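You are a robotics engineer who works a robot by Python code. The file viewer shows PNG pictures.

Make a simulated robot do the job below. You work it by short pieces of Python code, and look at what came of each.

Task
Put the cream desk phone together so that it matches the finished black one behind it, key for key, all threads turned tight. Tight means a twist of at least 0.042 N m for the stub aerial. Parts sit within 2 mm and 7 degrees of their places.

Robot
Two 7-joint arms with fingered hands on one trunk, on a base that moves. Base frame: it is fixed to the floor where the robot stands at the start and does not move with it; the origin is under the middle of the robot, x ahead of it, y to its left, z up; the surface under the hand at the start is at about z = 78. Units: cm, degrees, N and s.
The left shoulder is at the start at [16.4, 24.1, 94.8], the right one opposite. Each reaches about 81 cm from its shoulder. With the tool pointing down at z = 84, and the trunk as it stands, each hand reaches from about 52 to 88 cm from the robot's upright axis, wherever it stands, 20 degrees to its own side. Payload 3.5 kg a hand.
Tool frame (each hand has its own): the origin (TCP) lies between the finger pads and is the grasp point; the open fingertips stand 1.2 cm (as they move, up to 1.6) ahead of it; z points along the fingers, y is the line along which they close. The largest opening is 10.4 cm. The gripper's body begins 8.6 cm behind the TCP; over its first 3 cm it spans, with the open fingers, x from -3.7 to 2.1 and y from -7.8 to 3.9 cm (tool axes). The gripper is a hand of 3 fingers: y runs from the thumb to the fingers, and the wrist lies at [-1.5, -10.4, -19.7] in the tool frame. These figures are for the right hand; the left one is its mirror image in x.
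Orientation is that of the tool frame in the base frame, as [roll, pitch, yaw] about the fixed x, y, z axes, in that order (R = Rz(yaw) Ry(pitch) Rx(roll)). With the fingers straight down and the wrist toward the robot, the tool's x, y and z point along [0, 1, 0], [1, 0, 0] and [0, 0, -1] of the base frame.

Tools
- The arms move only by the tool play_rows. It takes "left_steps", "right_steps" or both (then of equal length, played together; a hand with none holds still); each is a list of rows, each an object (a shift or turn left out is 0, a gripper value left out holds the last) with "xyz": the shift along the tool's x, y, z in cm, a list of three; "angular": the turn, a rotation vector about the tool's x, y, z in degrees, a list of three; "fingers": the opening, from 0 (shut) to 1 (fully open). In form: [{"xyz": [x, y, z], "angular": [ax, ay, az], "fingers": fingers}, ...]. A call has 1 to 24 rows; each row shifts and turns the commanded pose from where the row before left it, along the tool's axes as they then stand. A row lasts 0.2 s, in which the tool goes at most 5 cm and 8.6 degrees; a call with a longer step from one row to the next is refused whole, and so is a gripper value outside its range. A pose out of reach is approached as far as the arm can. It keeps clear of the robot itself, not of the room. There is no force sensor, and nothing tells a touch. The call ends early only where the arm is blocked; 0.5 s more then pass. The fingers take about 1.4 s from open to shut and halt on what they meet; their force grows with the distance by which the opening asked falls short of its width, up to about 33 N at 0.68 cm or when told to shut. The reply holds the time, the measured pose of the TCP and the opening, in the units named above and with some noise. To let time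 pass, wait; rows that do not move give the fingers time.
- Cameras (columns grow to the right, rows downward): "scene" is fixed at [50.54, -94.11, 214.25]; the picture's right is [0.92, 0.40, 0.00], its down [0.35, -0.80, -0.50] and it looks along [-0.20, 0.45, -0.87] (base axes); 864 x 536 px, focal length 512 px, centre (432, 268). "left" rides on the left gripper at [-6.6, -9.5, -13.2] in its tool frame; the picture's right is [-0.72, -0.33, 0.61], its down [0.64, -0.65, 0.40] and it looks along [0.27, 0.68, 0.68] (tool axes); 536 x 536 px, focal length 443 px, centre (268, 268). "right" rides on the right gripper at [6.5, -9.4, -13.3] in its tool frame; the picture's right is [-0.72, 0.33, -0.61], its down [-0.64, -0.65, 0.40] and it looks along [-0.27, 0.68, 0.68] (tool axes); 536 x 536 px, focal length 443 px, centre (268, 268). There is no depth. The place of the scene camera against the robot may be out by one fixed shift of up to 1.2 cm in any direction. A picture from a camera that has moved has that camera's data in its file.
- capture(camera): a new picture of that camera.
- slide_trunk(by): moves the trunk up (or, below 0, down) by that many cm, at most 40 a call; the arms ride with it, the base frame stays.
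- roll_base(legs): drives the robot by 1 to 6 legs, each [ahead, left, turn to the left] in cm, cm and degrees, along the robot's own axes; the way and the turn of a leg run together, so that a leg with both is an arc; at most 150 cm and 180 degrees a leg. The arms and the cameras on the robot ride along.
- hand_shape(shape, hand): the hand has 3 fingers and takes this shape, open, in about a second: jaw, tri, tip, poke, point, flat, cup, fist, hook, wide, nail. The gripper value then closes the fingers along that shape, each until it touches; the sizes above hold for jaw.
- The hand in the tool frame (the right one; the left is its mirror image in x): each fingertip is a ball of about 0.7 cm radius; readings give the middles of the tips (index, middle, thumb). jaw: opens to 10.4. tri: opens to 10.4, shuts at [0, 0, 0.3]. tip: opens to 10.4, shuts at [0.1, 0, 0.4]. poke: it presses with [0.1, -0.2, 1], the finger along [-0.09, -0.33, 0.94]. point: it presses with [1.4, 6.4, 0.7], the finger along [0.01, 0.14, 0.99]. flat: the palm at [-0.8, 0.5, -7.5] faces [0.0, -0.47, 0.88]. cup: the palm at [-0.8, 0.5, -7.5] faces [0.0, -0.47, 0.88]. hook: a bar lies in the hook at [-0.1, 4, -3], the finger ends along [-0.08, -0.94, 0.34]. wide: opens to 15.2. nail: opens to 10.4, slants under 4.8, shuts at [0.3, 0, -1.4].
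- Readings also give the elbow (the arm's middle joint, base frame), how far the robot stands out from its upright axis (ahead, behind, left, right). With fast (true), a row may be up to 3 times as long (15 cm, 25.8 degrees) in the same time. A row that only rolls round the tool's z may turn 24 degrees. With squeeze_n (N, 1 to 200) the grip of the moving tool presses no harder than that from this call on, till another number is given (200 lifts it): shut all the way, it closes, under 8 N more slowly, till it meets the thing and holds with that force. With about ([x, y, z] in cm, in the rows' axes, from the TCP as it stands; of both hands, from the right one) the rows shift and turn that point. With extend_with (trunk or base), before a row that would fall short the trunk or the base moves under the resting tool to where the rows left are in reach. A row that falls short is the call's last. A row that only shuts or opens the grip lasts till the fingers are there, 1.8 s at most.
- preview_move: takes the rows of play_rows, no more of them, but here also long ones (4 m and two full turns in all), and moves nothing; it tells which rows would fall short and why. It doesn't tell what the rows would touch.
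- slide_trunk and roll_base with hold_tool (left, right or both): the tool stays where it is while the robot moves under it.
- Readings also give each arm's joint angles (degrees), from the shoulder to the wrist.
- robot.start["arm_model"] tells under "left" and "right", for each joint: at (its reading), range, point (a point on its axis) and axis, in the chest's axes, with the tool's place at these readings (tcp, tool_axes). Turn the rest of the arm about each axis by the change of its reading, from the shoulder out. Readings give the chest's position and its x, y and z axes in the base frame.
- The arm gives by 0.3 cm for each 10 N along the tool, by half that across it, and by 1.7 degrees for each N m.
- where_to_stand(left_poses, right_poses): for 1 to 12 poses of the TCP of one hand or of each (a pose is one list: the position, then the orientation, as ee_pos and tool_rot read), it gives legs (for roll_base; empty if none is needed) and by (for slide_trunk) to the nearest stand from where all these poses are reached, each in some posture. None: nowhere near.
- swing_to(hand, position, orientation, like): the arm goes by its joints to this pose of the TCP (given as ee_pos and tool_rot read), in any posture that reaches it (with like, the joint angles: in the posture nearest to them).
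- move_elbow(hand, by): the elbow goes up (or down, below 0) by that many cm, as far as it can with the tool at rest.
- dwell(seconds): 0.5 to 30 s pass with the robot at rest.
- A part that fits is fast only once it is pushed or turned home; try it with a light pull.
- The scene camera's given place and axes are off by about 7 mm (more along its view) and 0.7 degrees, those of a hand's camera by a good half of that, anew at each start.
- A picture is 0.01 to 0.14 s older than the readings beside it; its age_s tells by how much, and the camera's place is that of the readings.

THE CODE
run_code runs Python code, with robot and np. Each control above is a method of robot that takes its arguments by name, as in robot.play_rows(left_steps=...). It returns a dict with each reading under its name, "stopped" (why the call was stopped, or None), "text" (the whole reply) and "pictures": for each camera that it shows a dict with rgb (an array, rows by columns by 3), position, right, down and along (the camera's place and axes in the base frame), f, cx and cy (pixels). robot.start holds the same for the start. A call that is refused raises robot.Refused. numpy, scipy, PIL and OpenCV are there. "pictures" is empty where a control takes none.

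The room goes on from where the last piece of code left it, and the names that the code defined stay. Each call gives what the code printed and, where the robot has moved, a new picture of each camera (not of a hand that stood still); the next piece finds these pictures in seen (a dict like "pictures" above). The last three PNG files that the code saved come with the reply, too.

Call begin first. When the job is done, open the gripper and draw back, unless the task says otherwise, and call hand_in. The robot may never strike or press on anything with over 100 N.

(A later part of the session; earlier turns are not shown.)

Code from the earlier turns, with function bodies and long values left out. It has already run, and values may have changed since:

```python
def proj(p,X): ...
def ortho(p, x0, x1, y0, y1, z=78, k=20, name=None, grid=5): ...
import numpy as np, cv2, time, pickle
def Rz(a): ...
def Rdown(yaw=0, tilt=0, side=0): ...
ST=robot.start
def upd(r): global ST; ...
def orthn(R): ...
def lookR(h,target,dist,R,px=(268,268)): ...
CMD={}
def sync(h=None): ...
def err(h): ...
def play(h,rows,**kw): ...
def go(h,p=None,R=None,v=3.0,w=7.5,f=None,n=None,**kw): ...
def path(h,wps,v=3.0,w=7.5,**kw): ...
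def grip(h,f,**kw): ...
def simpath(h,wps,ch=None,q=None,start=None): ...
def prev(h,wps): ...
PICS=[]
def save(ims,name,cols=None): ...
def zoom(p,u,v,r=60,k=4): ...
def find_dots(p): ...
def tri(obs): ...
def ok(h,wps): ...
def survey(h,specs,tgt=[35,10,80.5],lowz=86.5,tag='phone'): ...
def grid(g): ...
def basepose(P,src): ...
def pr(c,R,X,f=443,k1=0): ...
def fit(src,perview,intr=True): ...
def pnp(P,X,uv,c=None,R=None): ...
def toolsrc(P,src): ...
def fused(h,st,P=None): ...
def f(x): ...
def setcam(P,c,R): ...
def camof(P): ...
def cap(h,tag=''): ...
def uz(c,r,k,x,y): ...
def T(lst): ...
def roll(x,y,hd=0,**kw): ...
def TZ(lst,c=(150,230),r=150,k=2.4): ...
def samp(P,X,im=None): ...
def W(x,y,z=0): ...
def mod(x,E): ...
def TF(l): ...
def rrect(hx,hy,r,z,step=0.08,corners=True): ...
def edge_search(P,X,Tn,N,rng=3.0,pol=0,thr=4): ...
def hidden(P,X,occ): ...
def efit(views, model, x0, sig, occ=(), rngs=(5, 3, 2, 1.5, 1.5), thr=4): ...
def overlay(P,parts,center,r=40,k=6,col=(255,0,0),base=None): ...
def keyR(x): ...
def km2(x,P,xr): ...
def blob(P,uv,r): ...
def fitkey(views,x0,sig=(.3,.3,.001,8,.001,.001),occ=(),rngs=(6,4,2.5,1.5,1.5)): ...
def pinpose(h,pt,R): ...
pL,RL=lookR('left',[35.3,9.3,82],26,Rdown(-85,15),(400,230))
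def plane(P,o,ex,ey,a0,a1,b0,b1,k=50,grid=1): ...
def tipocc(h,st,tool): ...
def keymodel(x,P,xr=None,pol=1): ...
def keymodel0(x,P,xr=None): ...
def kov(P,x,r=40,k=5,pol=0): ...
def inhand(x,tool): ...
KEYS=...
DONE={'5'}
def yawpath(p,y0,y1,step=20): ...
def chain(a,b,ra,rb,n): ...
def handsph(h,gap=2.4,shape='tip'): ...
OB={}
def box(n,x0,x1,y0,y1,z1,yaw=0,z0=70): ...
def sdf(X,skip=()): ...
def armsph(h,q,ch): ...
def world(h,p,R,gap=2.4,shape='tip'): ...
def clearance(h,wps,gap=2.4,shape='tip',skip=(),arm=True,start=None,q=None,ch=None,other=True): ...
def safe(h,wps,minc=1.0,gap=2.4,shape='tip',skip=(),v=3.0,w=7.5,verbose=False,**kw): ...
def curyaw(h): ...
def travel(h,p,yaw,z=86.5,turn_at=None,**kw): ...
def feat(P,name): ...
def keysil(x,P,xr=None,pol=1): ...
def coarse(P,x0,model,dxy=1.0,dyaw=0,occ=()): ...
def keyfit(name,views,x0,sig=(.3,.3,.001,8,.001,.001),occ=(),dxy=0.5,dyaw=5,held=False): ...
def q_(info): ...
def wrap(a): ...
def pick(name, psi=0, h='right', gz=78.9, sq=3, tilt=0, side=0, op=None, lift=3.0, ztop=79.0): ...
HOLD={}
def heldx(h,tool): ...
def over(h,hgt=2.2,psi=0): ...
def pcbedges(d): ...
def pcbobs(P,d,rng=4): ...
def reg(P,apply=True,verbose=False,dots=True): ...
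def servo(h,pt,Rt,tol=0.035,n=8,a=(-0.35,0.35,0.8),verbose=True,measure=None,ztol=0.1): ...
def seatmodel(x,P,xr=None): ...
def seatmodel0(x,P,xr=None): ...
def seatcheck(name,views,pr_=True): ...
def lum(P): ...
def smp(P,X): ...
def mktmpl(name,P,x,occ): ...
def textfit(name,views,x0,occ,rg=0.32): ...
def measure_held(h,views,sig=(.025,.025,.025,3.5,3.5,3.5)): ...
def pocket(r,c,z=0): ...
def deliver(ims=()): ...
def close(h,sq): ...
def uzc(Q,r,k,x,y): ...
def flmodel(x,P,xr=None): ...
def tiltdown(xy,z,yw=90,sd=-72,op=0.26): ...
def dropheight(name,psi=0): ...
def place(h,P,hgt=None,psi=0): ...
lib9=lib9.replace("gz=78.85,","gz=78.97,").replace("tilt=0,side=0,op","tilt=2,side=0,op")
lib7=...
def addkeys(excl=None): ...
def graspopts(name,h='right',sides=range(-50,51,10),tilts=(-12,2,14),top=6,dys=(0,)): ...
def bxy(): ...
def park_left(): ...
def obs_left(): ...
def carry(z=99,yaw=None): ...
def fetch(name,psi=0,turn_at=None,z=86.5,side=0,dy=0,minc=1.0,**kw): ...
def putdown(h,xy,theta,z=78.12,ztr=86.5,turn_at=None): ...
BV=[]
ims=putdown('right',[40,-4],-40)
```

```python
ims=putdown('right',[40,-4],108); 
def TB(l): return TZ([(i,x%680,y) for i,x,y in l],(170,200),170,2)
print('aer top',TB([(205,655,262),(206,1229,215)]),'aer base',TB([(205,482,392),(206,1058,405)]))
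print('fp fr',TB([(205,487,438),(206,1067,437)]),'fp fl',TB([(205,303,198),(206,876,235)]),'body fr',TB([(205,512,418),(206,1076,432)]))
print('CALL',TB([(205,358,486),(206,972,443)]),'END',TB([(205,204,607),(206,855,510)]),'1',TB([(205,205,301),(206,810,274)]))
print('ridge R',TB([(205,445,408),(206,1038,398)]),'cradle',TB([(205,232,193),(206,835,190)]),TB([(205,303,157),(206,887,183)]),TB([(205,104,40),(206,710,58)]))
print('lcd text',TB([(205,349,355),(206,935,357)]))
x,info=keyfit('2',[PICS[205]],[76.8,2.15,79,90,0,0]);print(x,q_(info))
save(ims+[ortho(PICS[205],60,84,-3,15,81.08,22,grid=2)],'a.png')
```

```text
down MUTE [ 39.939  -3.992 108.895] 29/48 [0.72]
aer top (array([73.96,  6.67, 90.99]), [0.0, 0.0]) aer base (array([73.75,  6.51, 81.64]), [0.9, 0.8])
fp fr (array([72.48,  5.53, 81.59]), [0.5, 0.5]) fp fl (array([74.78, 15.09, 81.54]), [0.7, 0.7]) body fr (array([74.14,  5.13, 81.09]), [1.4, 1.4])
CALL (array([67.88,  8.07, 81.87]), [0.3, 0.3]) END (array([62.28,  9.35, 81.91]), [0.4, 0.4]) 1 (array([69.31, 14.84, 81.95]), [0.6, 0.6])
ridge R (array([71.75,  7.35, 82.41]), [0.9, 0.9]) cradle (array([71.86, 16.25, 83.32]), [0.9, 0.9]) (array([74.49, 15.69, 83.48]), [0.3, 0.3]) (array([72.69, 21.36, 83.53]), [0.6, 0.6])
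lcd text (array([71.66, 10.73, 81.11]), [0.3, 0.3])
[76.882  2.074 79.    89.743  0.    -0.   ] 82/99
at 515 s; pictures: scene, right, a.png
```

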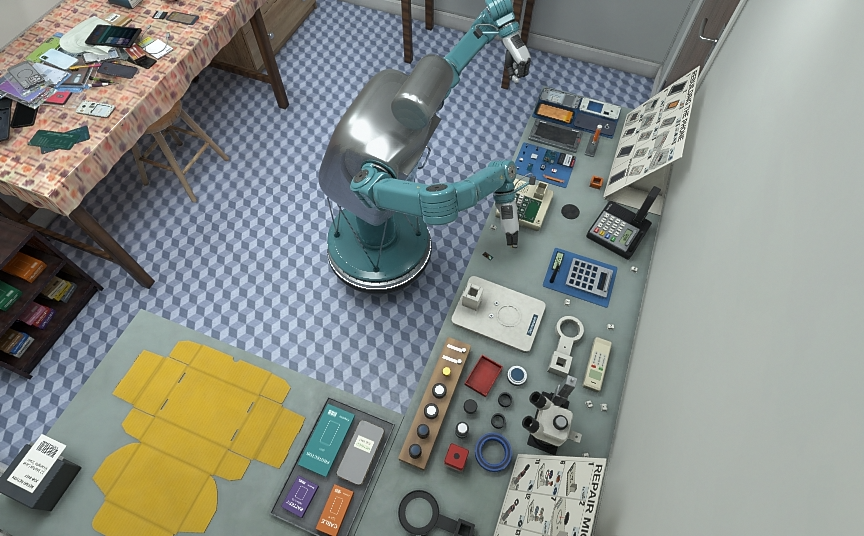

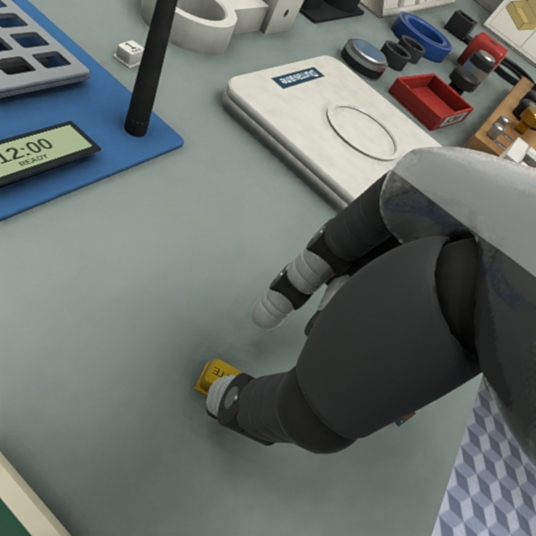

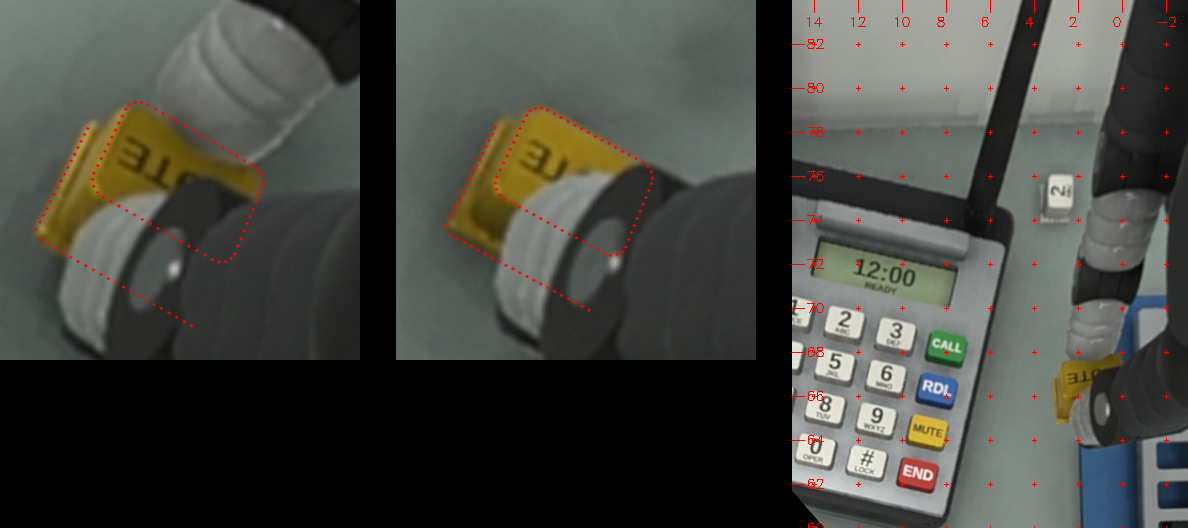

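```python
cb=np.array([74.4,4.9,0])+Rz(-12.8)@np.array([-7.6,8.1,0]); box('black',cb[0]-7.6,cb[0]+7.6,cb[1]-8.1,cb[1]+8.1,82.3,-12.8); box('blackaer',73.2,74.5,5.95,7.25,91.3)
KEYS['2']=[76.88,2.07,90]
carry(yaw=0); roll(-5,-3)
ims=fetch('1',0,z=92); save(ims,'a.png')
```

```text
base [-5.05, -3.04, -0.3]
clear [(2.44, 'table', 10), (2.62, 'mbase', 1), (3.43, 'marm', 1), (3.79, 'aerial', 8)]
1 hover [ 60.978 -17.002  10.521] 63/83
  at key [-0.065 -0.077 -0.013] 10.4 61/87
  close [(1.5, 0.52, 2.45), (2.0, 0.52, 2.45)]
  gap 0.48 [[0.02, 1.02, 0.46], [-0.81, -0.35, -5.26], [-0.02, -1.31, 0.35]]
at 529 s; pictures: scene, right, left, a.png
```

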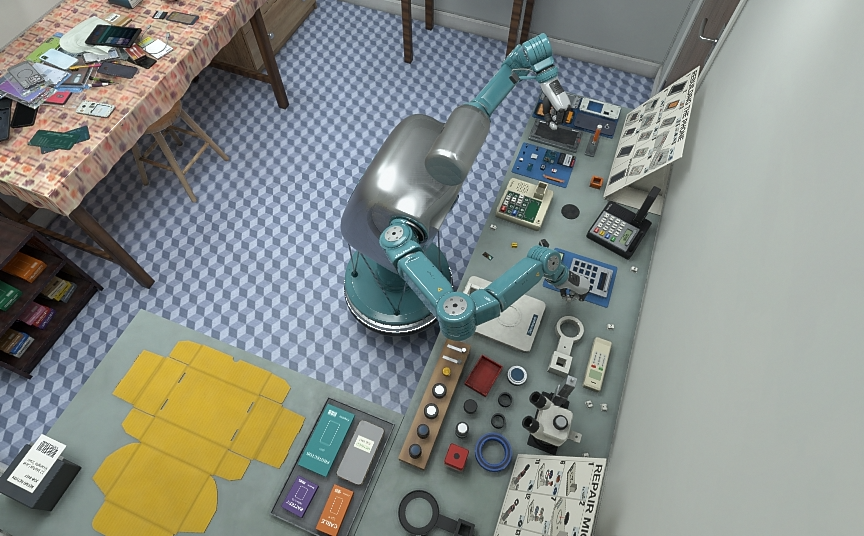

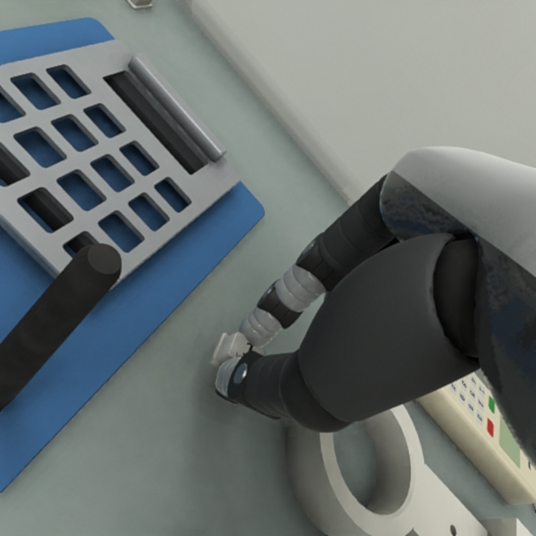

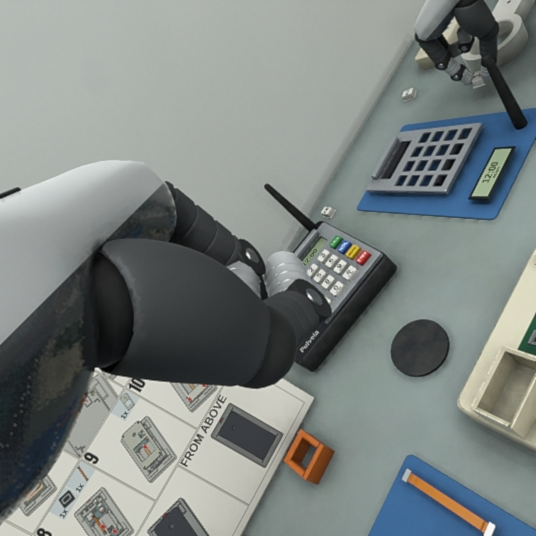

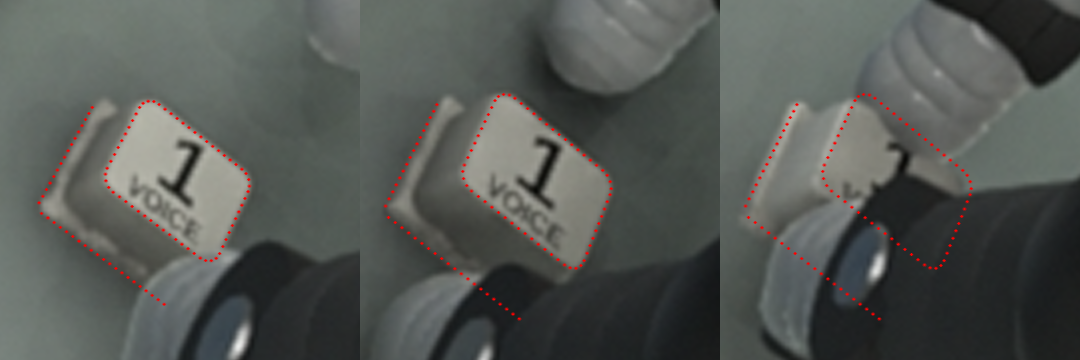

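```python
go('right',CMD['right'][0]+[0,0,10])
ims=putdown('right',[45.5,-2.5],30,ztr=92)
go('right',CMD['right'][0]+[0,0,11]); roll(-1,-3)
R=Rdown(10,2); p=pinpose('right',[74.6,-20.5,84],R); travel('right',p,10,z=92,verbose=True)
P=cap('right'); save(ims+[ortho(P,72.6,76.6,-21.4,-17.4,79,90,grid=1)],'a.png')
```

```text
down 1 [45.4   -2.608 32.649] 50/74 [0.56]
base [-1.0, -2.7, 0.0]
clear [(2.54, 'wall', 14), (3.8, 'aerial', 0), (4.07, 'handset', 0), (4.32, 'k7', 10)]
at 544 s; pictures: scene, right, left, a.png
```

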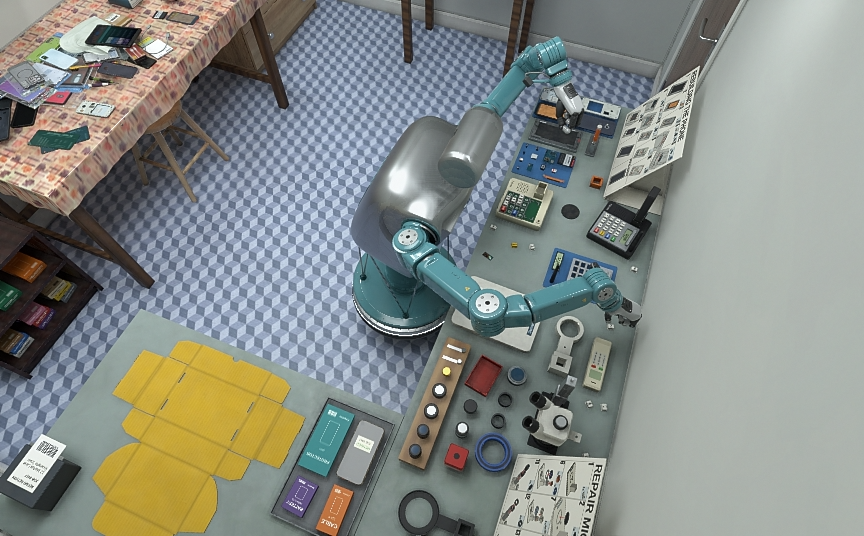

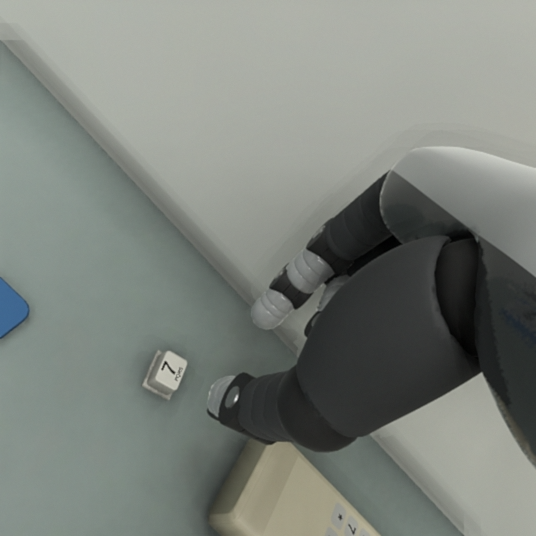

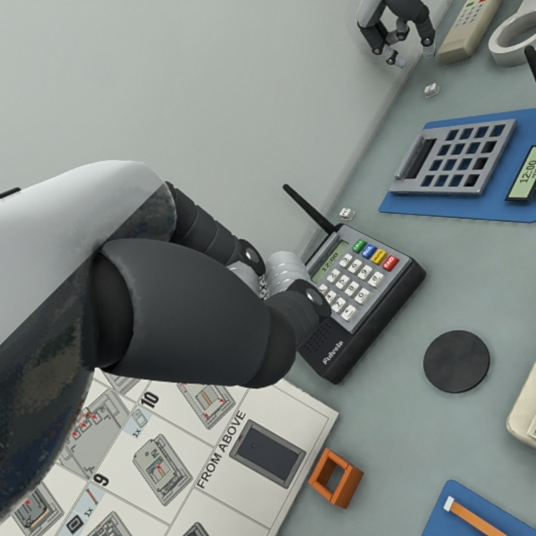

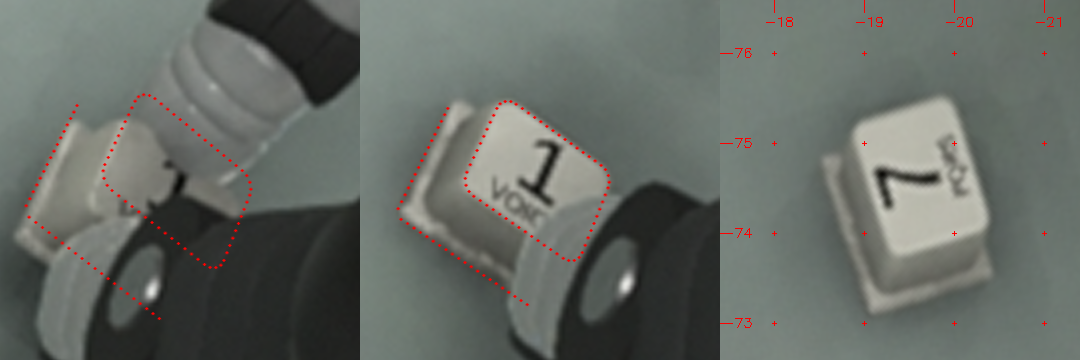

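```python
lib9=lib9.replace("gz=78.97,sq=3","gz=78.91,sq=2.5");exec(lib9)
KEYS['7']=[74.62,-19.65,106]
ims=fetch('7',-90,z=84)
go('right',CMD['right'][0]+[-3,0,10]); travel('right',[58,-12,93],0,z=92,gap=1.4); roll(-12,0)
ims+=putdown('right',[45.5,-8],80,ztr=92); save(ims,'a.png')
```

```text
clear [(2.44, 'table', 10), (2.51, 'wall', 25), (3.14, 'marm', 2), (3.29, 'handset', 1)]
7 hover [ 74.592 -19.652 108.07 ] 69/82
  at key [-0.005 -0.085 -0.105] 107.7 71/88
  close [(1.3, 1.24, 2.81), (1.8, 1.24, 2.81)]
  gap 1.24 [[0.13, 1.11, 0.45], [-0.86, -0.25, -5.09], [-0.07, -1.7, 0.33]]
base [-11.79, -0.39, -0.0]
  down 7 [45.463 -7.907 82.625] 50/78 [0.81]
at 562 s; pictures: scene, right, left, a.png
```

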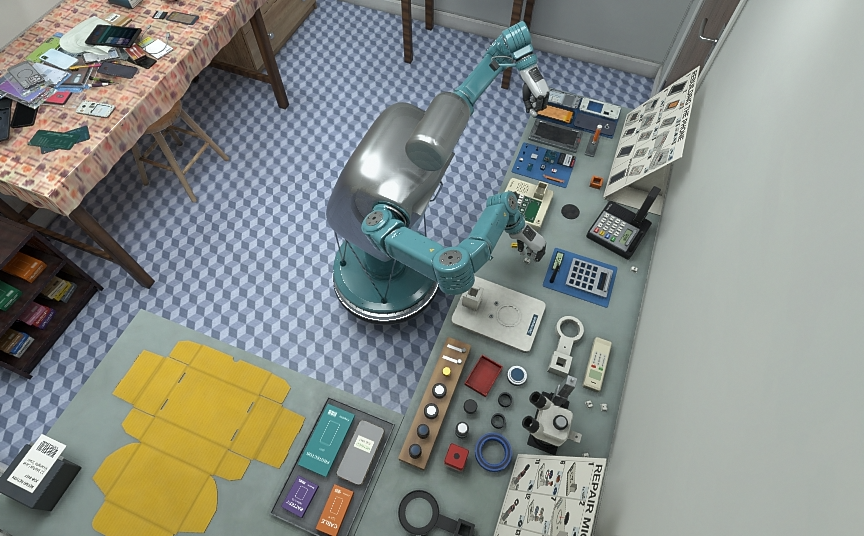

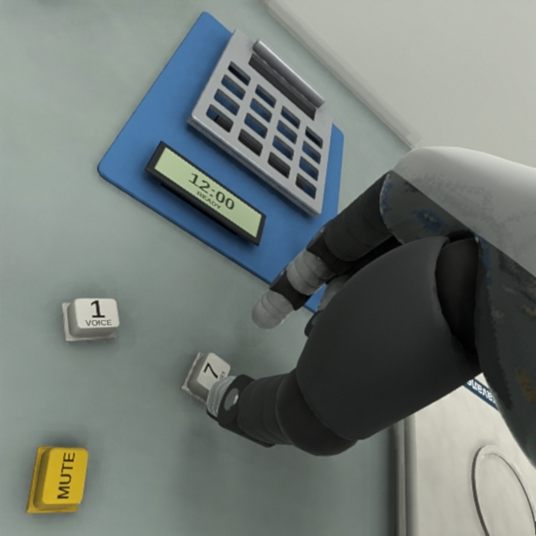

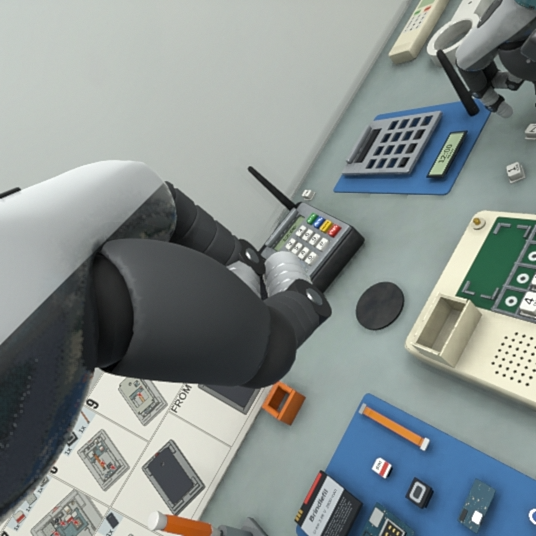

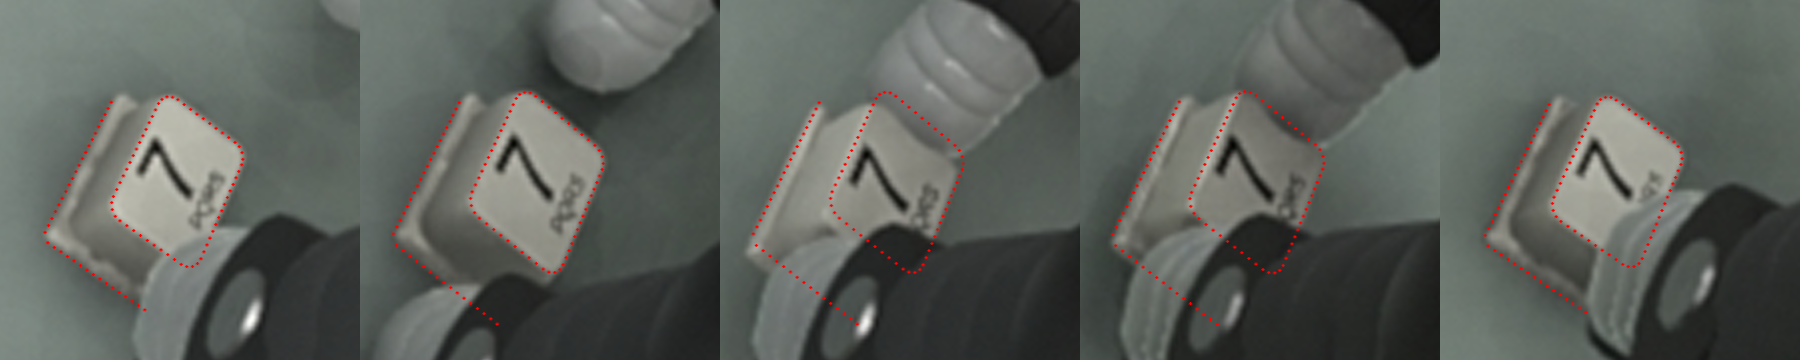

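```python
for h in('right','left'): print(h,graspopts('2',h,sides=range(-50,51,10),tilts=(2,),dys=(-25,-15,0,15,25),top=8))
```

```text
right [(0.24, 'blackaer', 0, 65, -10, 2), (0.21, 'blackaer', 0, 75, -10, 2), (0.68, 'wall', 270, -25, 50, 2), (0.55, 'wall', 270, -25, 40, 2), (0.13, 'blackaer', 0, 90, -10, 2), (0.32, 'wall', 270, -25, 30, 2), (0.08, 'wall', 270, -25, 20, 2), (-0.04, 'wall', 270, 25, -10, 2)]
left [(0.26, 'blackaer', 0, 65, 0, 2), (0.59, 'wall', 270, -25, 30, 2), (0.66, 'wall', 270, -25, 40, 2), (0.32, 'wall', 270, -25, 20, 2), (-0.02, 'wall', 270, -25, 10, 2), (0.16, 'wall', 270, -15, 40, 2), (0.04, 'wall', 270, -15, 30, 2), (-0.1, 'wall', 270, -15, 20, 2)]
at 562 s; pictures: none, as the robot has not moved
```

```python
_hs=handsph
def handsph(h,gap=2.4,shape='tip'):
    if shape!='point': return _hs(h,gap,shape)
    S=_hs('right',1.1,'tip'); S=S[S[:,2]<-7.0]
    S=np.vstack([S,chain([1.4,6.3,0],[1.3,6.0,-2.2],.7,.8,3),chain([1.3,6.0,-2.2],[1.1,5.0,-4.5],.8,.95,3),chain([1.1,5.0,-4.5],[.8,2.9,-7.6],.95,1.1,4),[(-1.5,2.9,-3.6,1.1),(-1.5,2.9,-5.5,1.1),(-.8,.3,-3,1.3),(0,-2,-2.7,1.5),(0,-3.6,-3.5,1.5),(0,-3.6,-6,1.6)]])
    if h=='left': S[:,0]*=-1
    return S
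go('right',CMD['right'][0]+[0,0,12]); upd(robot.hand_shape(shape='point',hand='right')); print(ST['right_fingertips'],ST['right_finger_gap'])
roll(-2,15)
TIP=np.array([1.4,6.3,0.0])
R=Rdown(-5,8); p=np.array([78.0,1.5,84.5])-R@TIP
safe('right',[(np.r_[p[0]-6,p[1],94],R),(np.r_[p[:2],90],R),(p,R)],shape='point',verbose=True)
P=cap('right'); x,info=keyfit('2',[P],[76.88,2.07,79,90,0,0]);print(x,q_(info),ST['right_fingertips'])
im=overlay(P,[keymodel(x,P)[0][0],[P['tool'][0]+P['tool'][1]@np.array(ST['right_fingertips'][0])]],x[:3]+[0,0,3],110,3);save(im,'a.png')
```

```text
[[1.41, 6.74, -0.12], [-1.01, -0.67, -5.47], [1.86, 3.36, -2.76]] 0.0
base [-1.4, 15.34, -0.1]
clear [(1.93, 'wall', 17), (3.4, 'blackaer', 8), (4.7, 'plate', 30), (4.72, 'black', 17)]
[76.726  2.174 79.    88.971  0.    -0.   ] 75/99 [[1.22, 6.26, -0.05], [-0.97, -0.7, -5.75], [1.82, 3.13, -2.67]]
at 571 s; pictures: scene, right, left, a.png
```

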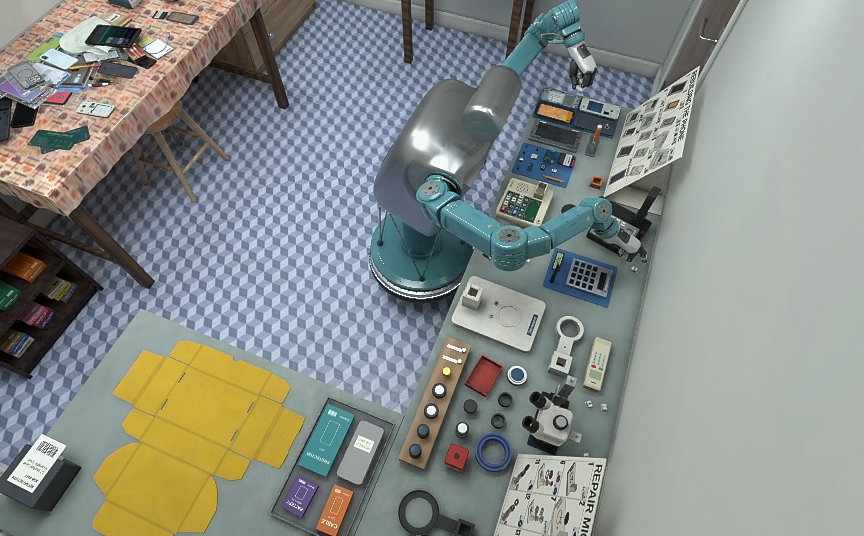

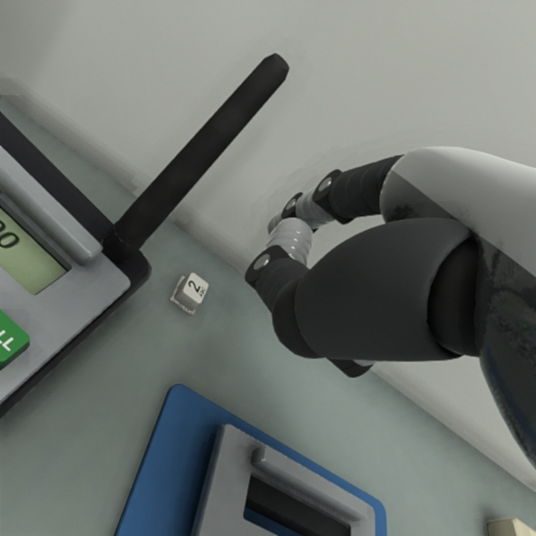

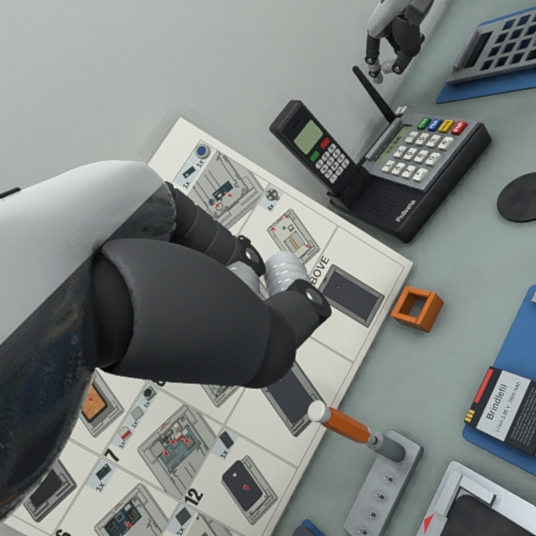

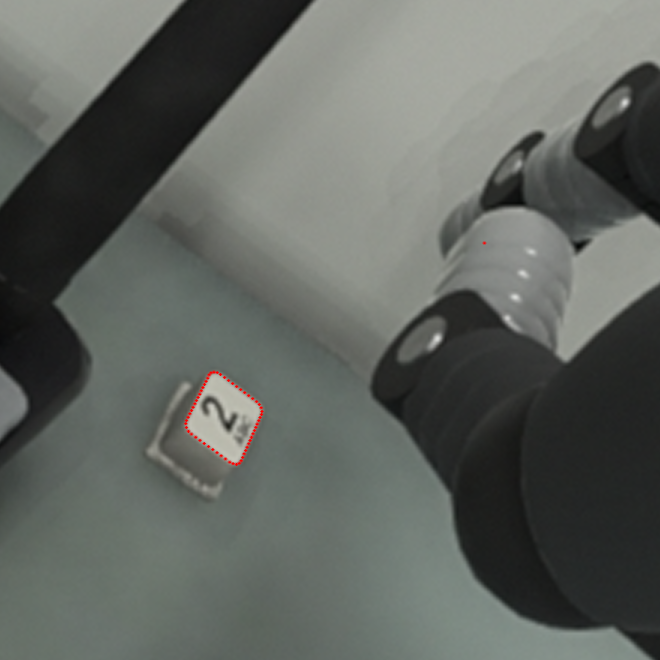

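```python
TIP=np.array([1.28,6.35,-0.05]); bias=P['tool'][0]-CMD['right'][0]; addkeys('2')
R=Rdown(-8,8)
def tp_(x,y,z): return np.array([x,y,z])-R@TIP-bias
w=[(tp_(78.8,2.15,81),R,1.5),(tp_(78.8,2.15,78.9),R,0.6),(tp_(75.9,2.05,78.9),R,0.35),(tp_(76.4,2.05,79.2),R,0.5),(tp_(76.4,2.05,85),R,1.5)]
safe('right',w,shape='point',skip=('table',),minc=0.7,verbose=True)
P=cap('right'); x,info=keyfit('2',[P],[74.4,2.07,79,90,0,0],dxy=1.0,dyaw=30);print(x,q_(info)); save(kov(P,x,50,4),'a.png')
```

```text
clear [(1.02, 'wall', 17), (1.13, 'plate', 29), (1.81, 'black', 21), (1.93, 'blackaer', 8)]
[74.454  2.04  79.    94.831  0.    -0.   ] 85/99
at 576 s; pictures: scene, right, a.png
```

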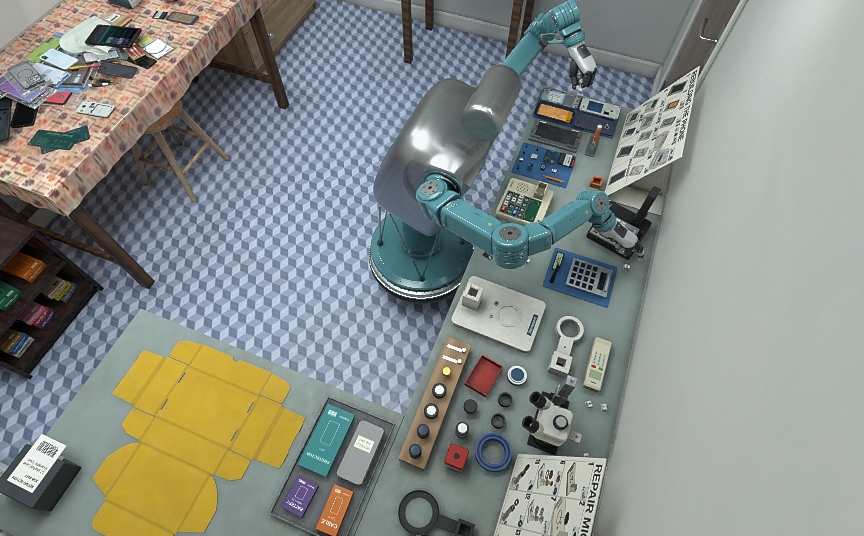

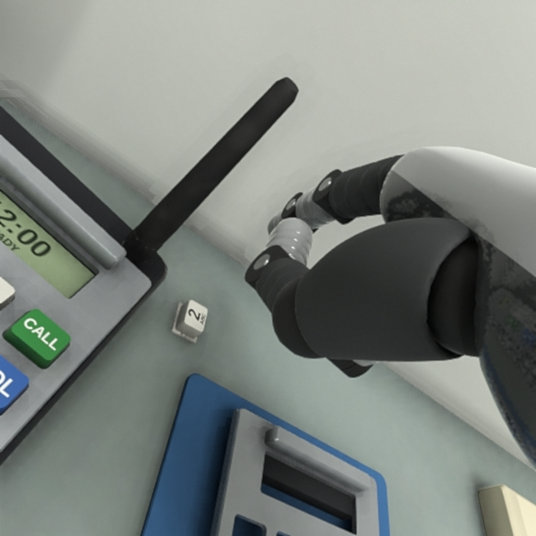

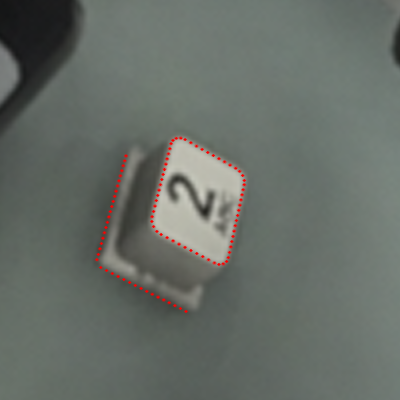

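```python
KEYS['2']=[x[0],x[1],x[3]]
go('right',[67,0,88],Rdown(0,2)); upd(robot.hand_shape(shape='tip',hand='right')); grip('right',0.27)
ims=fetch('2',-90,z=84,minc=0.9,op=0.27)
safe('right',[(CMD['right'][0]+[-3,-1.5,2],None),([58,-2,90],None)],gap=1.6); roll(-14,8)
ims+=putdown('right',[50,2.5],45,ztr=88); save(ims,'a.png')
```

```text
clear [(1.84, 'wall', 14), (1.92, 'blackaer', 30), (2.44, 'table', 10), (2.58, 'black', 10)]
2 hover [74.518  1.983 95.046] 70/83
  at key [-0.135  0.11  -0.057] 94.8 69/88
  close [(1.5, 1.1, 2.84), (2.0, 1.16, 2.84)]
  gap 1.16 [[0.08, 1.01, 0.43], [-0.88, -0.44, -5.18], [-0.02, -1.83, 0.25]]
base [-14.49, 8.04, -0.3]
  down 2 [49.815  2.417 47.71 ] 54/86 [0.86]
at 598 s; pictures: scene, right, left, a.png
```

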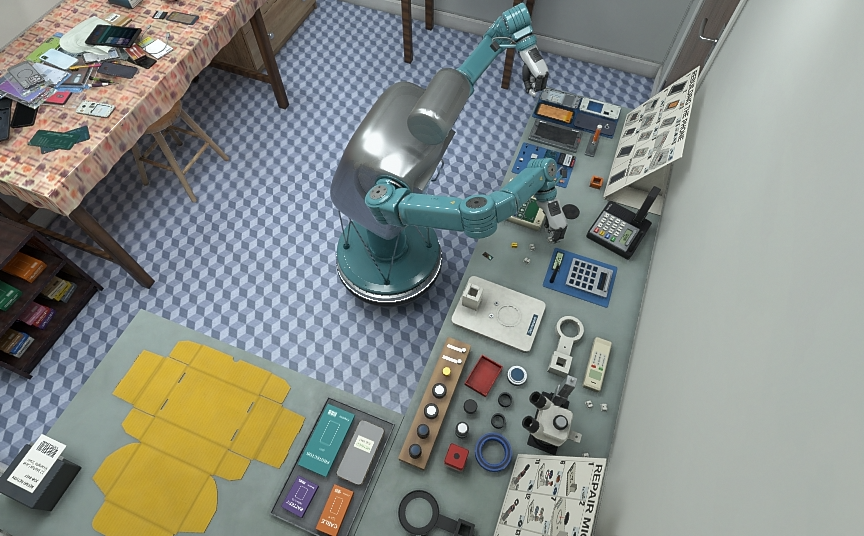

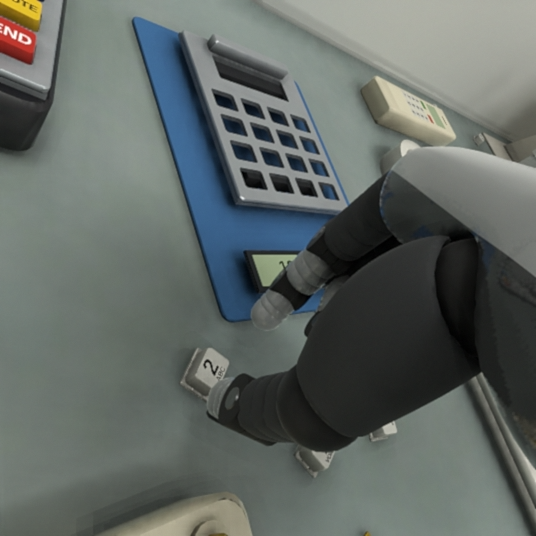

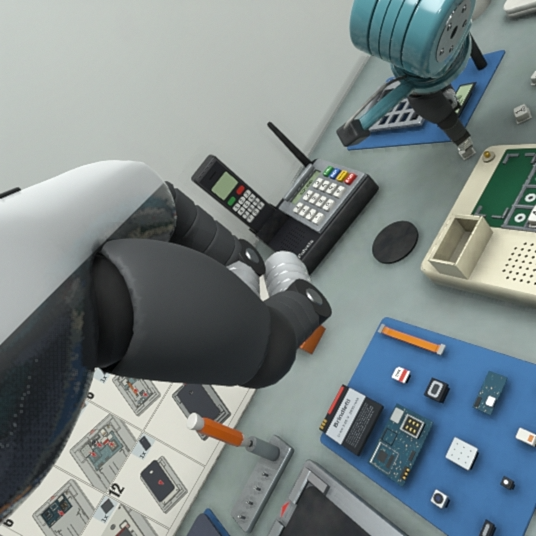

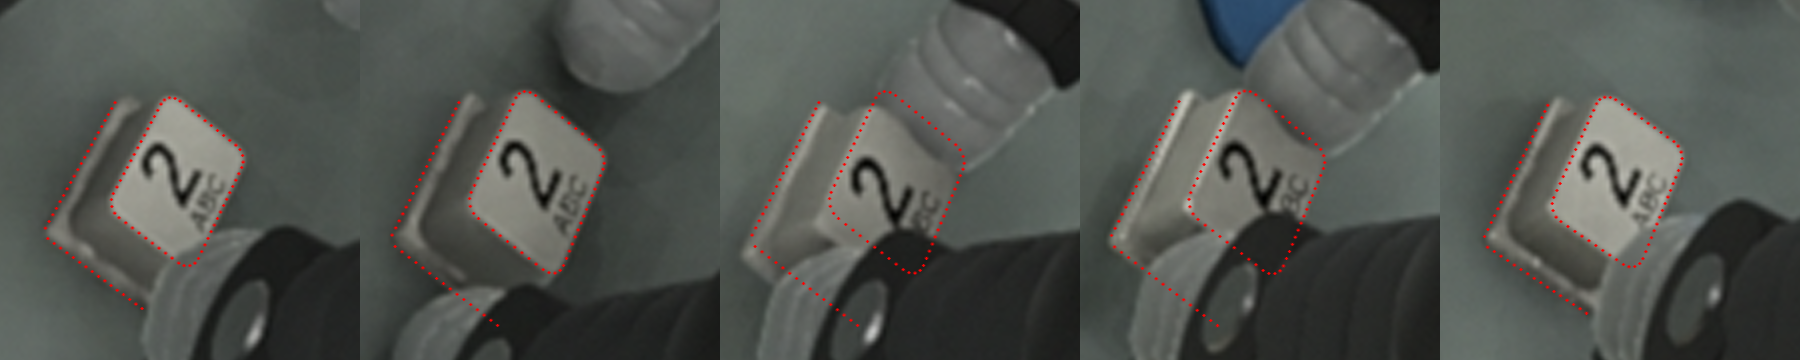

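```python
carry(z=95,yaw=-20); roll(-1,-18); CV=[]
for p,yw,tl,sd in(([71,-38,88],-45,0,0),([73,-46,86.5],-55,0,0),([71,-31,88],0,0,0)):
    R=Rdown(yw,tl,sd)
    try:
        safe('right',[([68,-33,94],Rdown(yw)),(np.array(p)+[0,0,3],R),(p,R)] if not CV else [(p,R)],minc=1.5,verbose=True); CV.append(cap('right','corner'));print(CV[-1]['id'])
    except RuntimeError as e: print(p,str(e)[:200])
save([cv2.resize(p['rgb'],None,fx=1.3,fy=1.3,interpolation=cv2.INTER_CUBIC) for p in CV],'a.png')
```

```text
base [-0.73, -17.38, -0.5]
clear [(4.7, 'marmblk', 0), (4.99, 'post', 25), (5.69, 'marm', 0), (5.98, 'carr', 19)]
227
clear [(0.89, 'post', 27), (2.55, 'mhead', 25), (2.89, 'carr', 2), (4.69, 'marmblk', 0)]
[73, -46, 86.5] too close [(0.89, 'post', 27), (2.55, 'mhead', 25), (2.89, 'carr', 2), (4.69, 'marmblk', 0)]
clear [(4.49, 'marmblk', 0), (5.57, 'marm', 0), (5.88, 'post', 25), (6.35, 'handset', 10)]
228
at 608 s; pictures: scene, right, left, a.png
```

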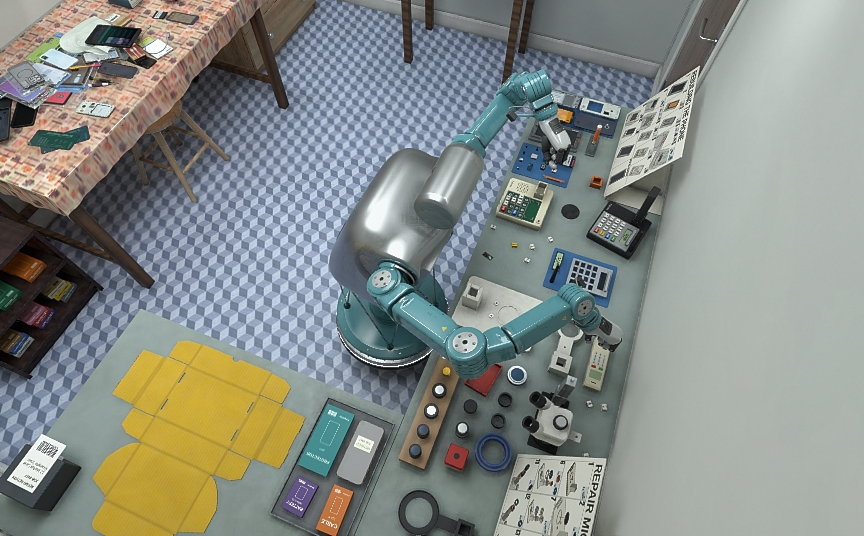

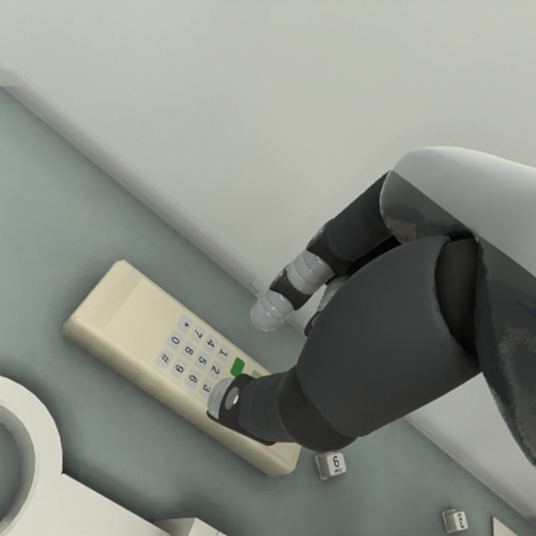

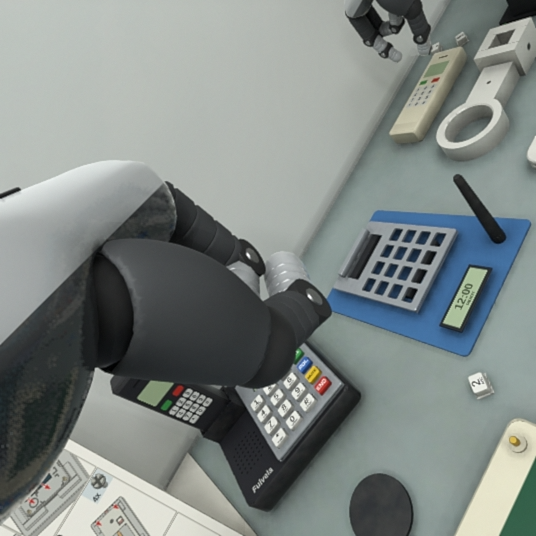

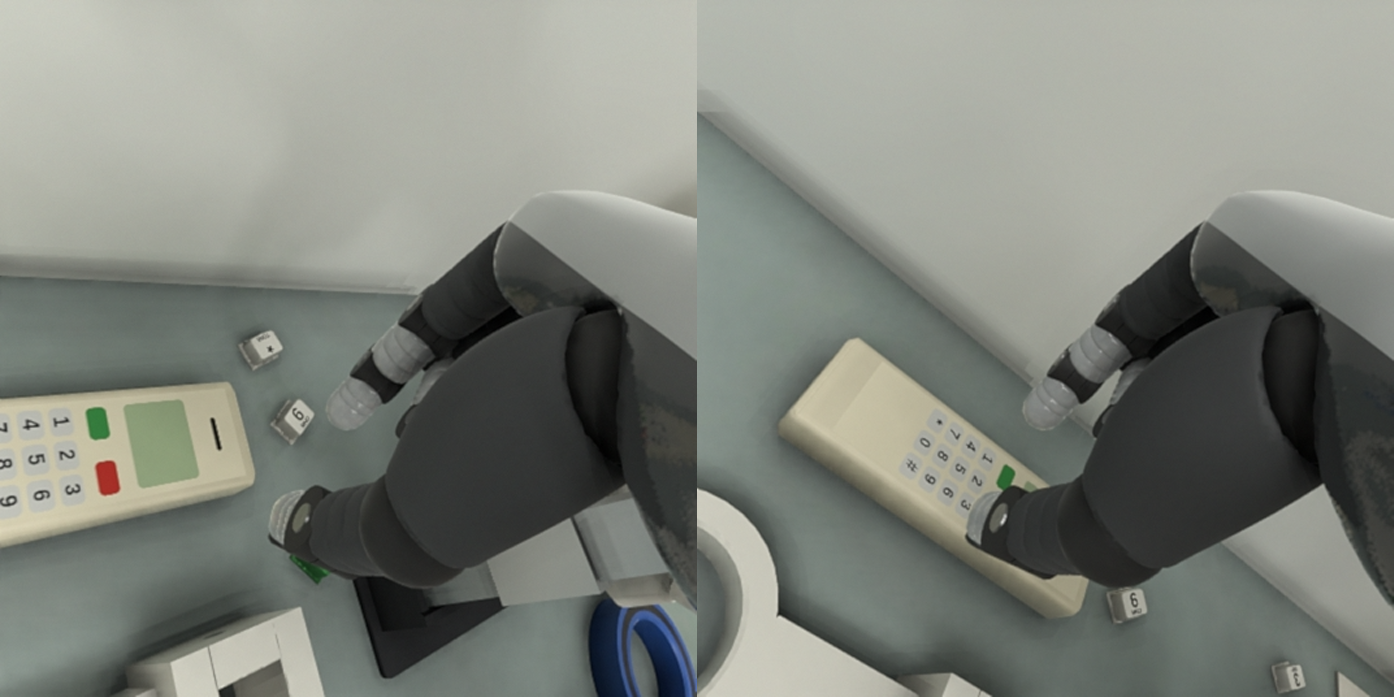

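```python
def zf(i,x,y): return (PICS[i],*uz((160,250),160,2.25,x%720,y%720))
Xg,e=tri([(PICS[227],97/1.3,423/1.3),(PICS[228],310/1.3,476/1.3),zf(36,124,192),zf(37,824,49)]);print(Xg,e)
print('blk',tri([(PICS[227],301/1.3,608/1.3),zf(36,223,416),zf(37,795,276),zf(38,36,1161)]))
print('foot',tri([(PICS[227],383/1.3,677/1.3),zf(36,326,575),zf(37,843,489),zf(38,213,1275)]))
print('post',tri([(PICS[227],610/1.3,597/1.3),zf(36,598,429),zf(38,397,1086)]))
def drawboxes(P,names,k=1.6):
    im=cv2.resize(P['rgb'],None,fx=k,fy=k,interpolation=cv2.INTER_CUBIC)
    for n in names:
        c,hs,R=OB[n]; C=np.array([[a,b,d] for a in(-1,1) for b in(-1,1) for d in(-1,1)])*hs@R.T+c; C[:,2]=np.maximum(C[:,2],78); uv=(proj(P,C)*k).astype(int)
        for i in range(8):
            for j in(1,2,4):
                if not i&j: cv2.line(im,tuple(map(int,uv[i])),tuple(map(int,uv[i|j])),(255,0,0),1)
    return im
save([drawboxes(PICS[38],['post','carr','mfoot2','mhead','mtab','marmblk','handset'])[100:700,:700],ortho(PICS[228],69,80,-42,-22,Xg[2],35,grid=1),ortho(PICS[36],69,80,-42,-22,Xg[2],35,grid=1)],'a.png')
```

```text
[ 74.655 -34.042  80.585] [1.6, 0.5, 0.2, 0.7]
blk (array([ 66.587, -39.507,  82.159]), [2.1, 0.3, 2.0, 1.1])
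foot (array([ 62.121, -45.563,  78.14 ]), [1.0, 0.4, 1.2, 0.8])
post (array([ 65.804, -49.409,  90.173]), [58.4, 25.9, 11.0])
at 608 s; pictures: none, as the robot has not moved
```

View /workdir/runs/start0/a.png

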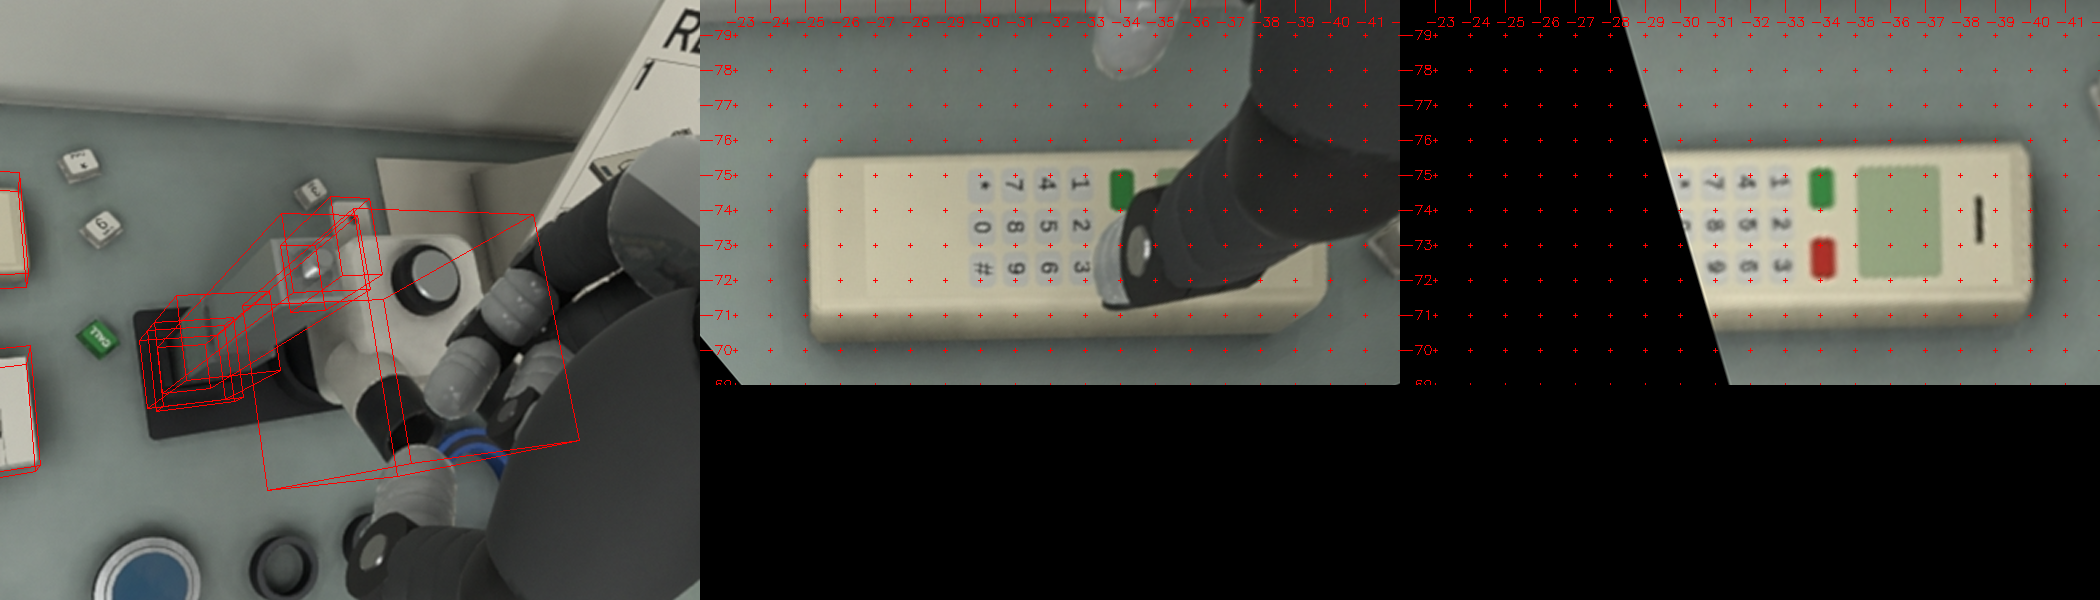

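```python
box('handset',71.25,75.85,-40.1,-25.0,80.6,1.7); box('mfoot',62,69.8,-61,-45.3,78.25); box('marmblk',61.2,66.8,-39.7,-33.5,82.3); box('mhead',61.5,69.6,-62,-51.9,93.6); box('meye',57.5,63,-62,-51.6,95)
for n in('6','*'):
    x,info=keyfit(n,[PICS[227]],[*KEYS[n][:2],79,KEYS[n][2],0,0]); print(n,x,q_(info)); KEYS[n]=[x[0],x[1],x[3]]
x,info=keyfit('3',[PICS[228]],[*KEYS['3'][:2],79,KEYS['3'][2],0,0],dyaw=10); print(x,q_(info))
x,info=keyfit('3',[PICS[38]],[*KEYS['3'][:2],79,KEYS['3'][2],0,0],dyaw=10); print(x,q_(info));KEYS['3']=[x[0],x[1],x[3]]
x,info=keyfit('CALL',[PICS[37]],[*KEYS['CALL'][:2],79,KEYS['CALL'][2],0,0],dyaw=10); print(x,q_(info));KEYS['CALL']=[x[0],x[1],x[3]]
o=dict(sides=range(-40,41,10),tilts=(2,),dys=(-15,0,15),top=6)
print(graspopts('6',**o)); DONE.add('6')
for n in('*','CALL','3'): print(n,graspopts(n,**o))
DONE.discard('6'); addkeys()
```

```text
6 [ 74.452 -44.138  79.     38.854  -0.     -0.   ] 79/99
* [  78.354  -43.32    79.    -158.62     0.       0.   ] 66/78
[  77.238  -57.704   79.    -148.71    -0.       0.   ] 63/78
[  77.197  -57.48    79.    -149.673    0.       0.   ] 64/78
[ 68.013 -43.146  79.    126.81    0.     -0.   ] 43/62
[(1.03, 'handset', 270, -36, 0, 2), (0.77, 'handset', 270, -36, -10, 2), (0.62, 'handset', 270, -51, 10, 2), (0.43, 'handset', 270, -51, 0, 2), (0.44, 'handset', 270, -36, -20, 2), (0.39, 'mhead', 90, 129, -20, 2)]
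* [(0.78, 'marmblk', 180, 36, -40, 2), (0.57, 'wall', 180, 21, -40, 2), (0.44, 'wall', 180, 21, -30, 2), (0.15, 'handset', 90, -84, 20, 2), (0.01, 'handset', 90, -54, 20, 2), (-0.29, 'handset', 90, -54, 0, 2)]
CALL [(0.47, 'handset', 270, 22, -20, 2), (0.2, 'wall', 90, 202, 10, 2), (0.26, 'handset', 90, 202, 20, 2), (0.3, 'handset', 270, 22, -30, 2), (-0.14, 'marmblk', 0, 142, 0, 2), (0.2, 'carr', 90, 217, 30, 2)]
3 [(0.15, 'wall', 90, -60, -10, 2), (0.01, 'wall', 90, -45, -20, 2), (-0.97, 'wall', 90, -75, 0, 2), (-1.07, 'wall', 90, -45, -30, 2), (-1.39, 'post', 90, -45, -10, 2), (-1.82, 'post', 90, -60, 0, 2)]
at 608 s; pictures: none, as the robot has not moved
```

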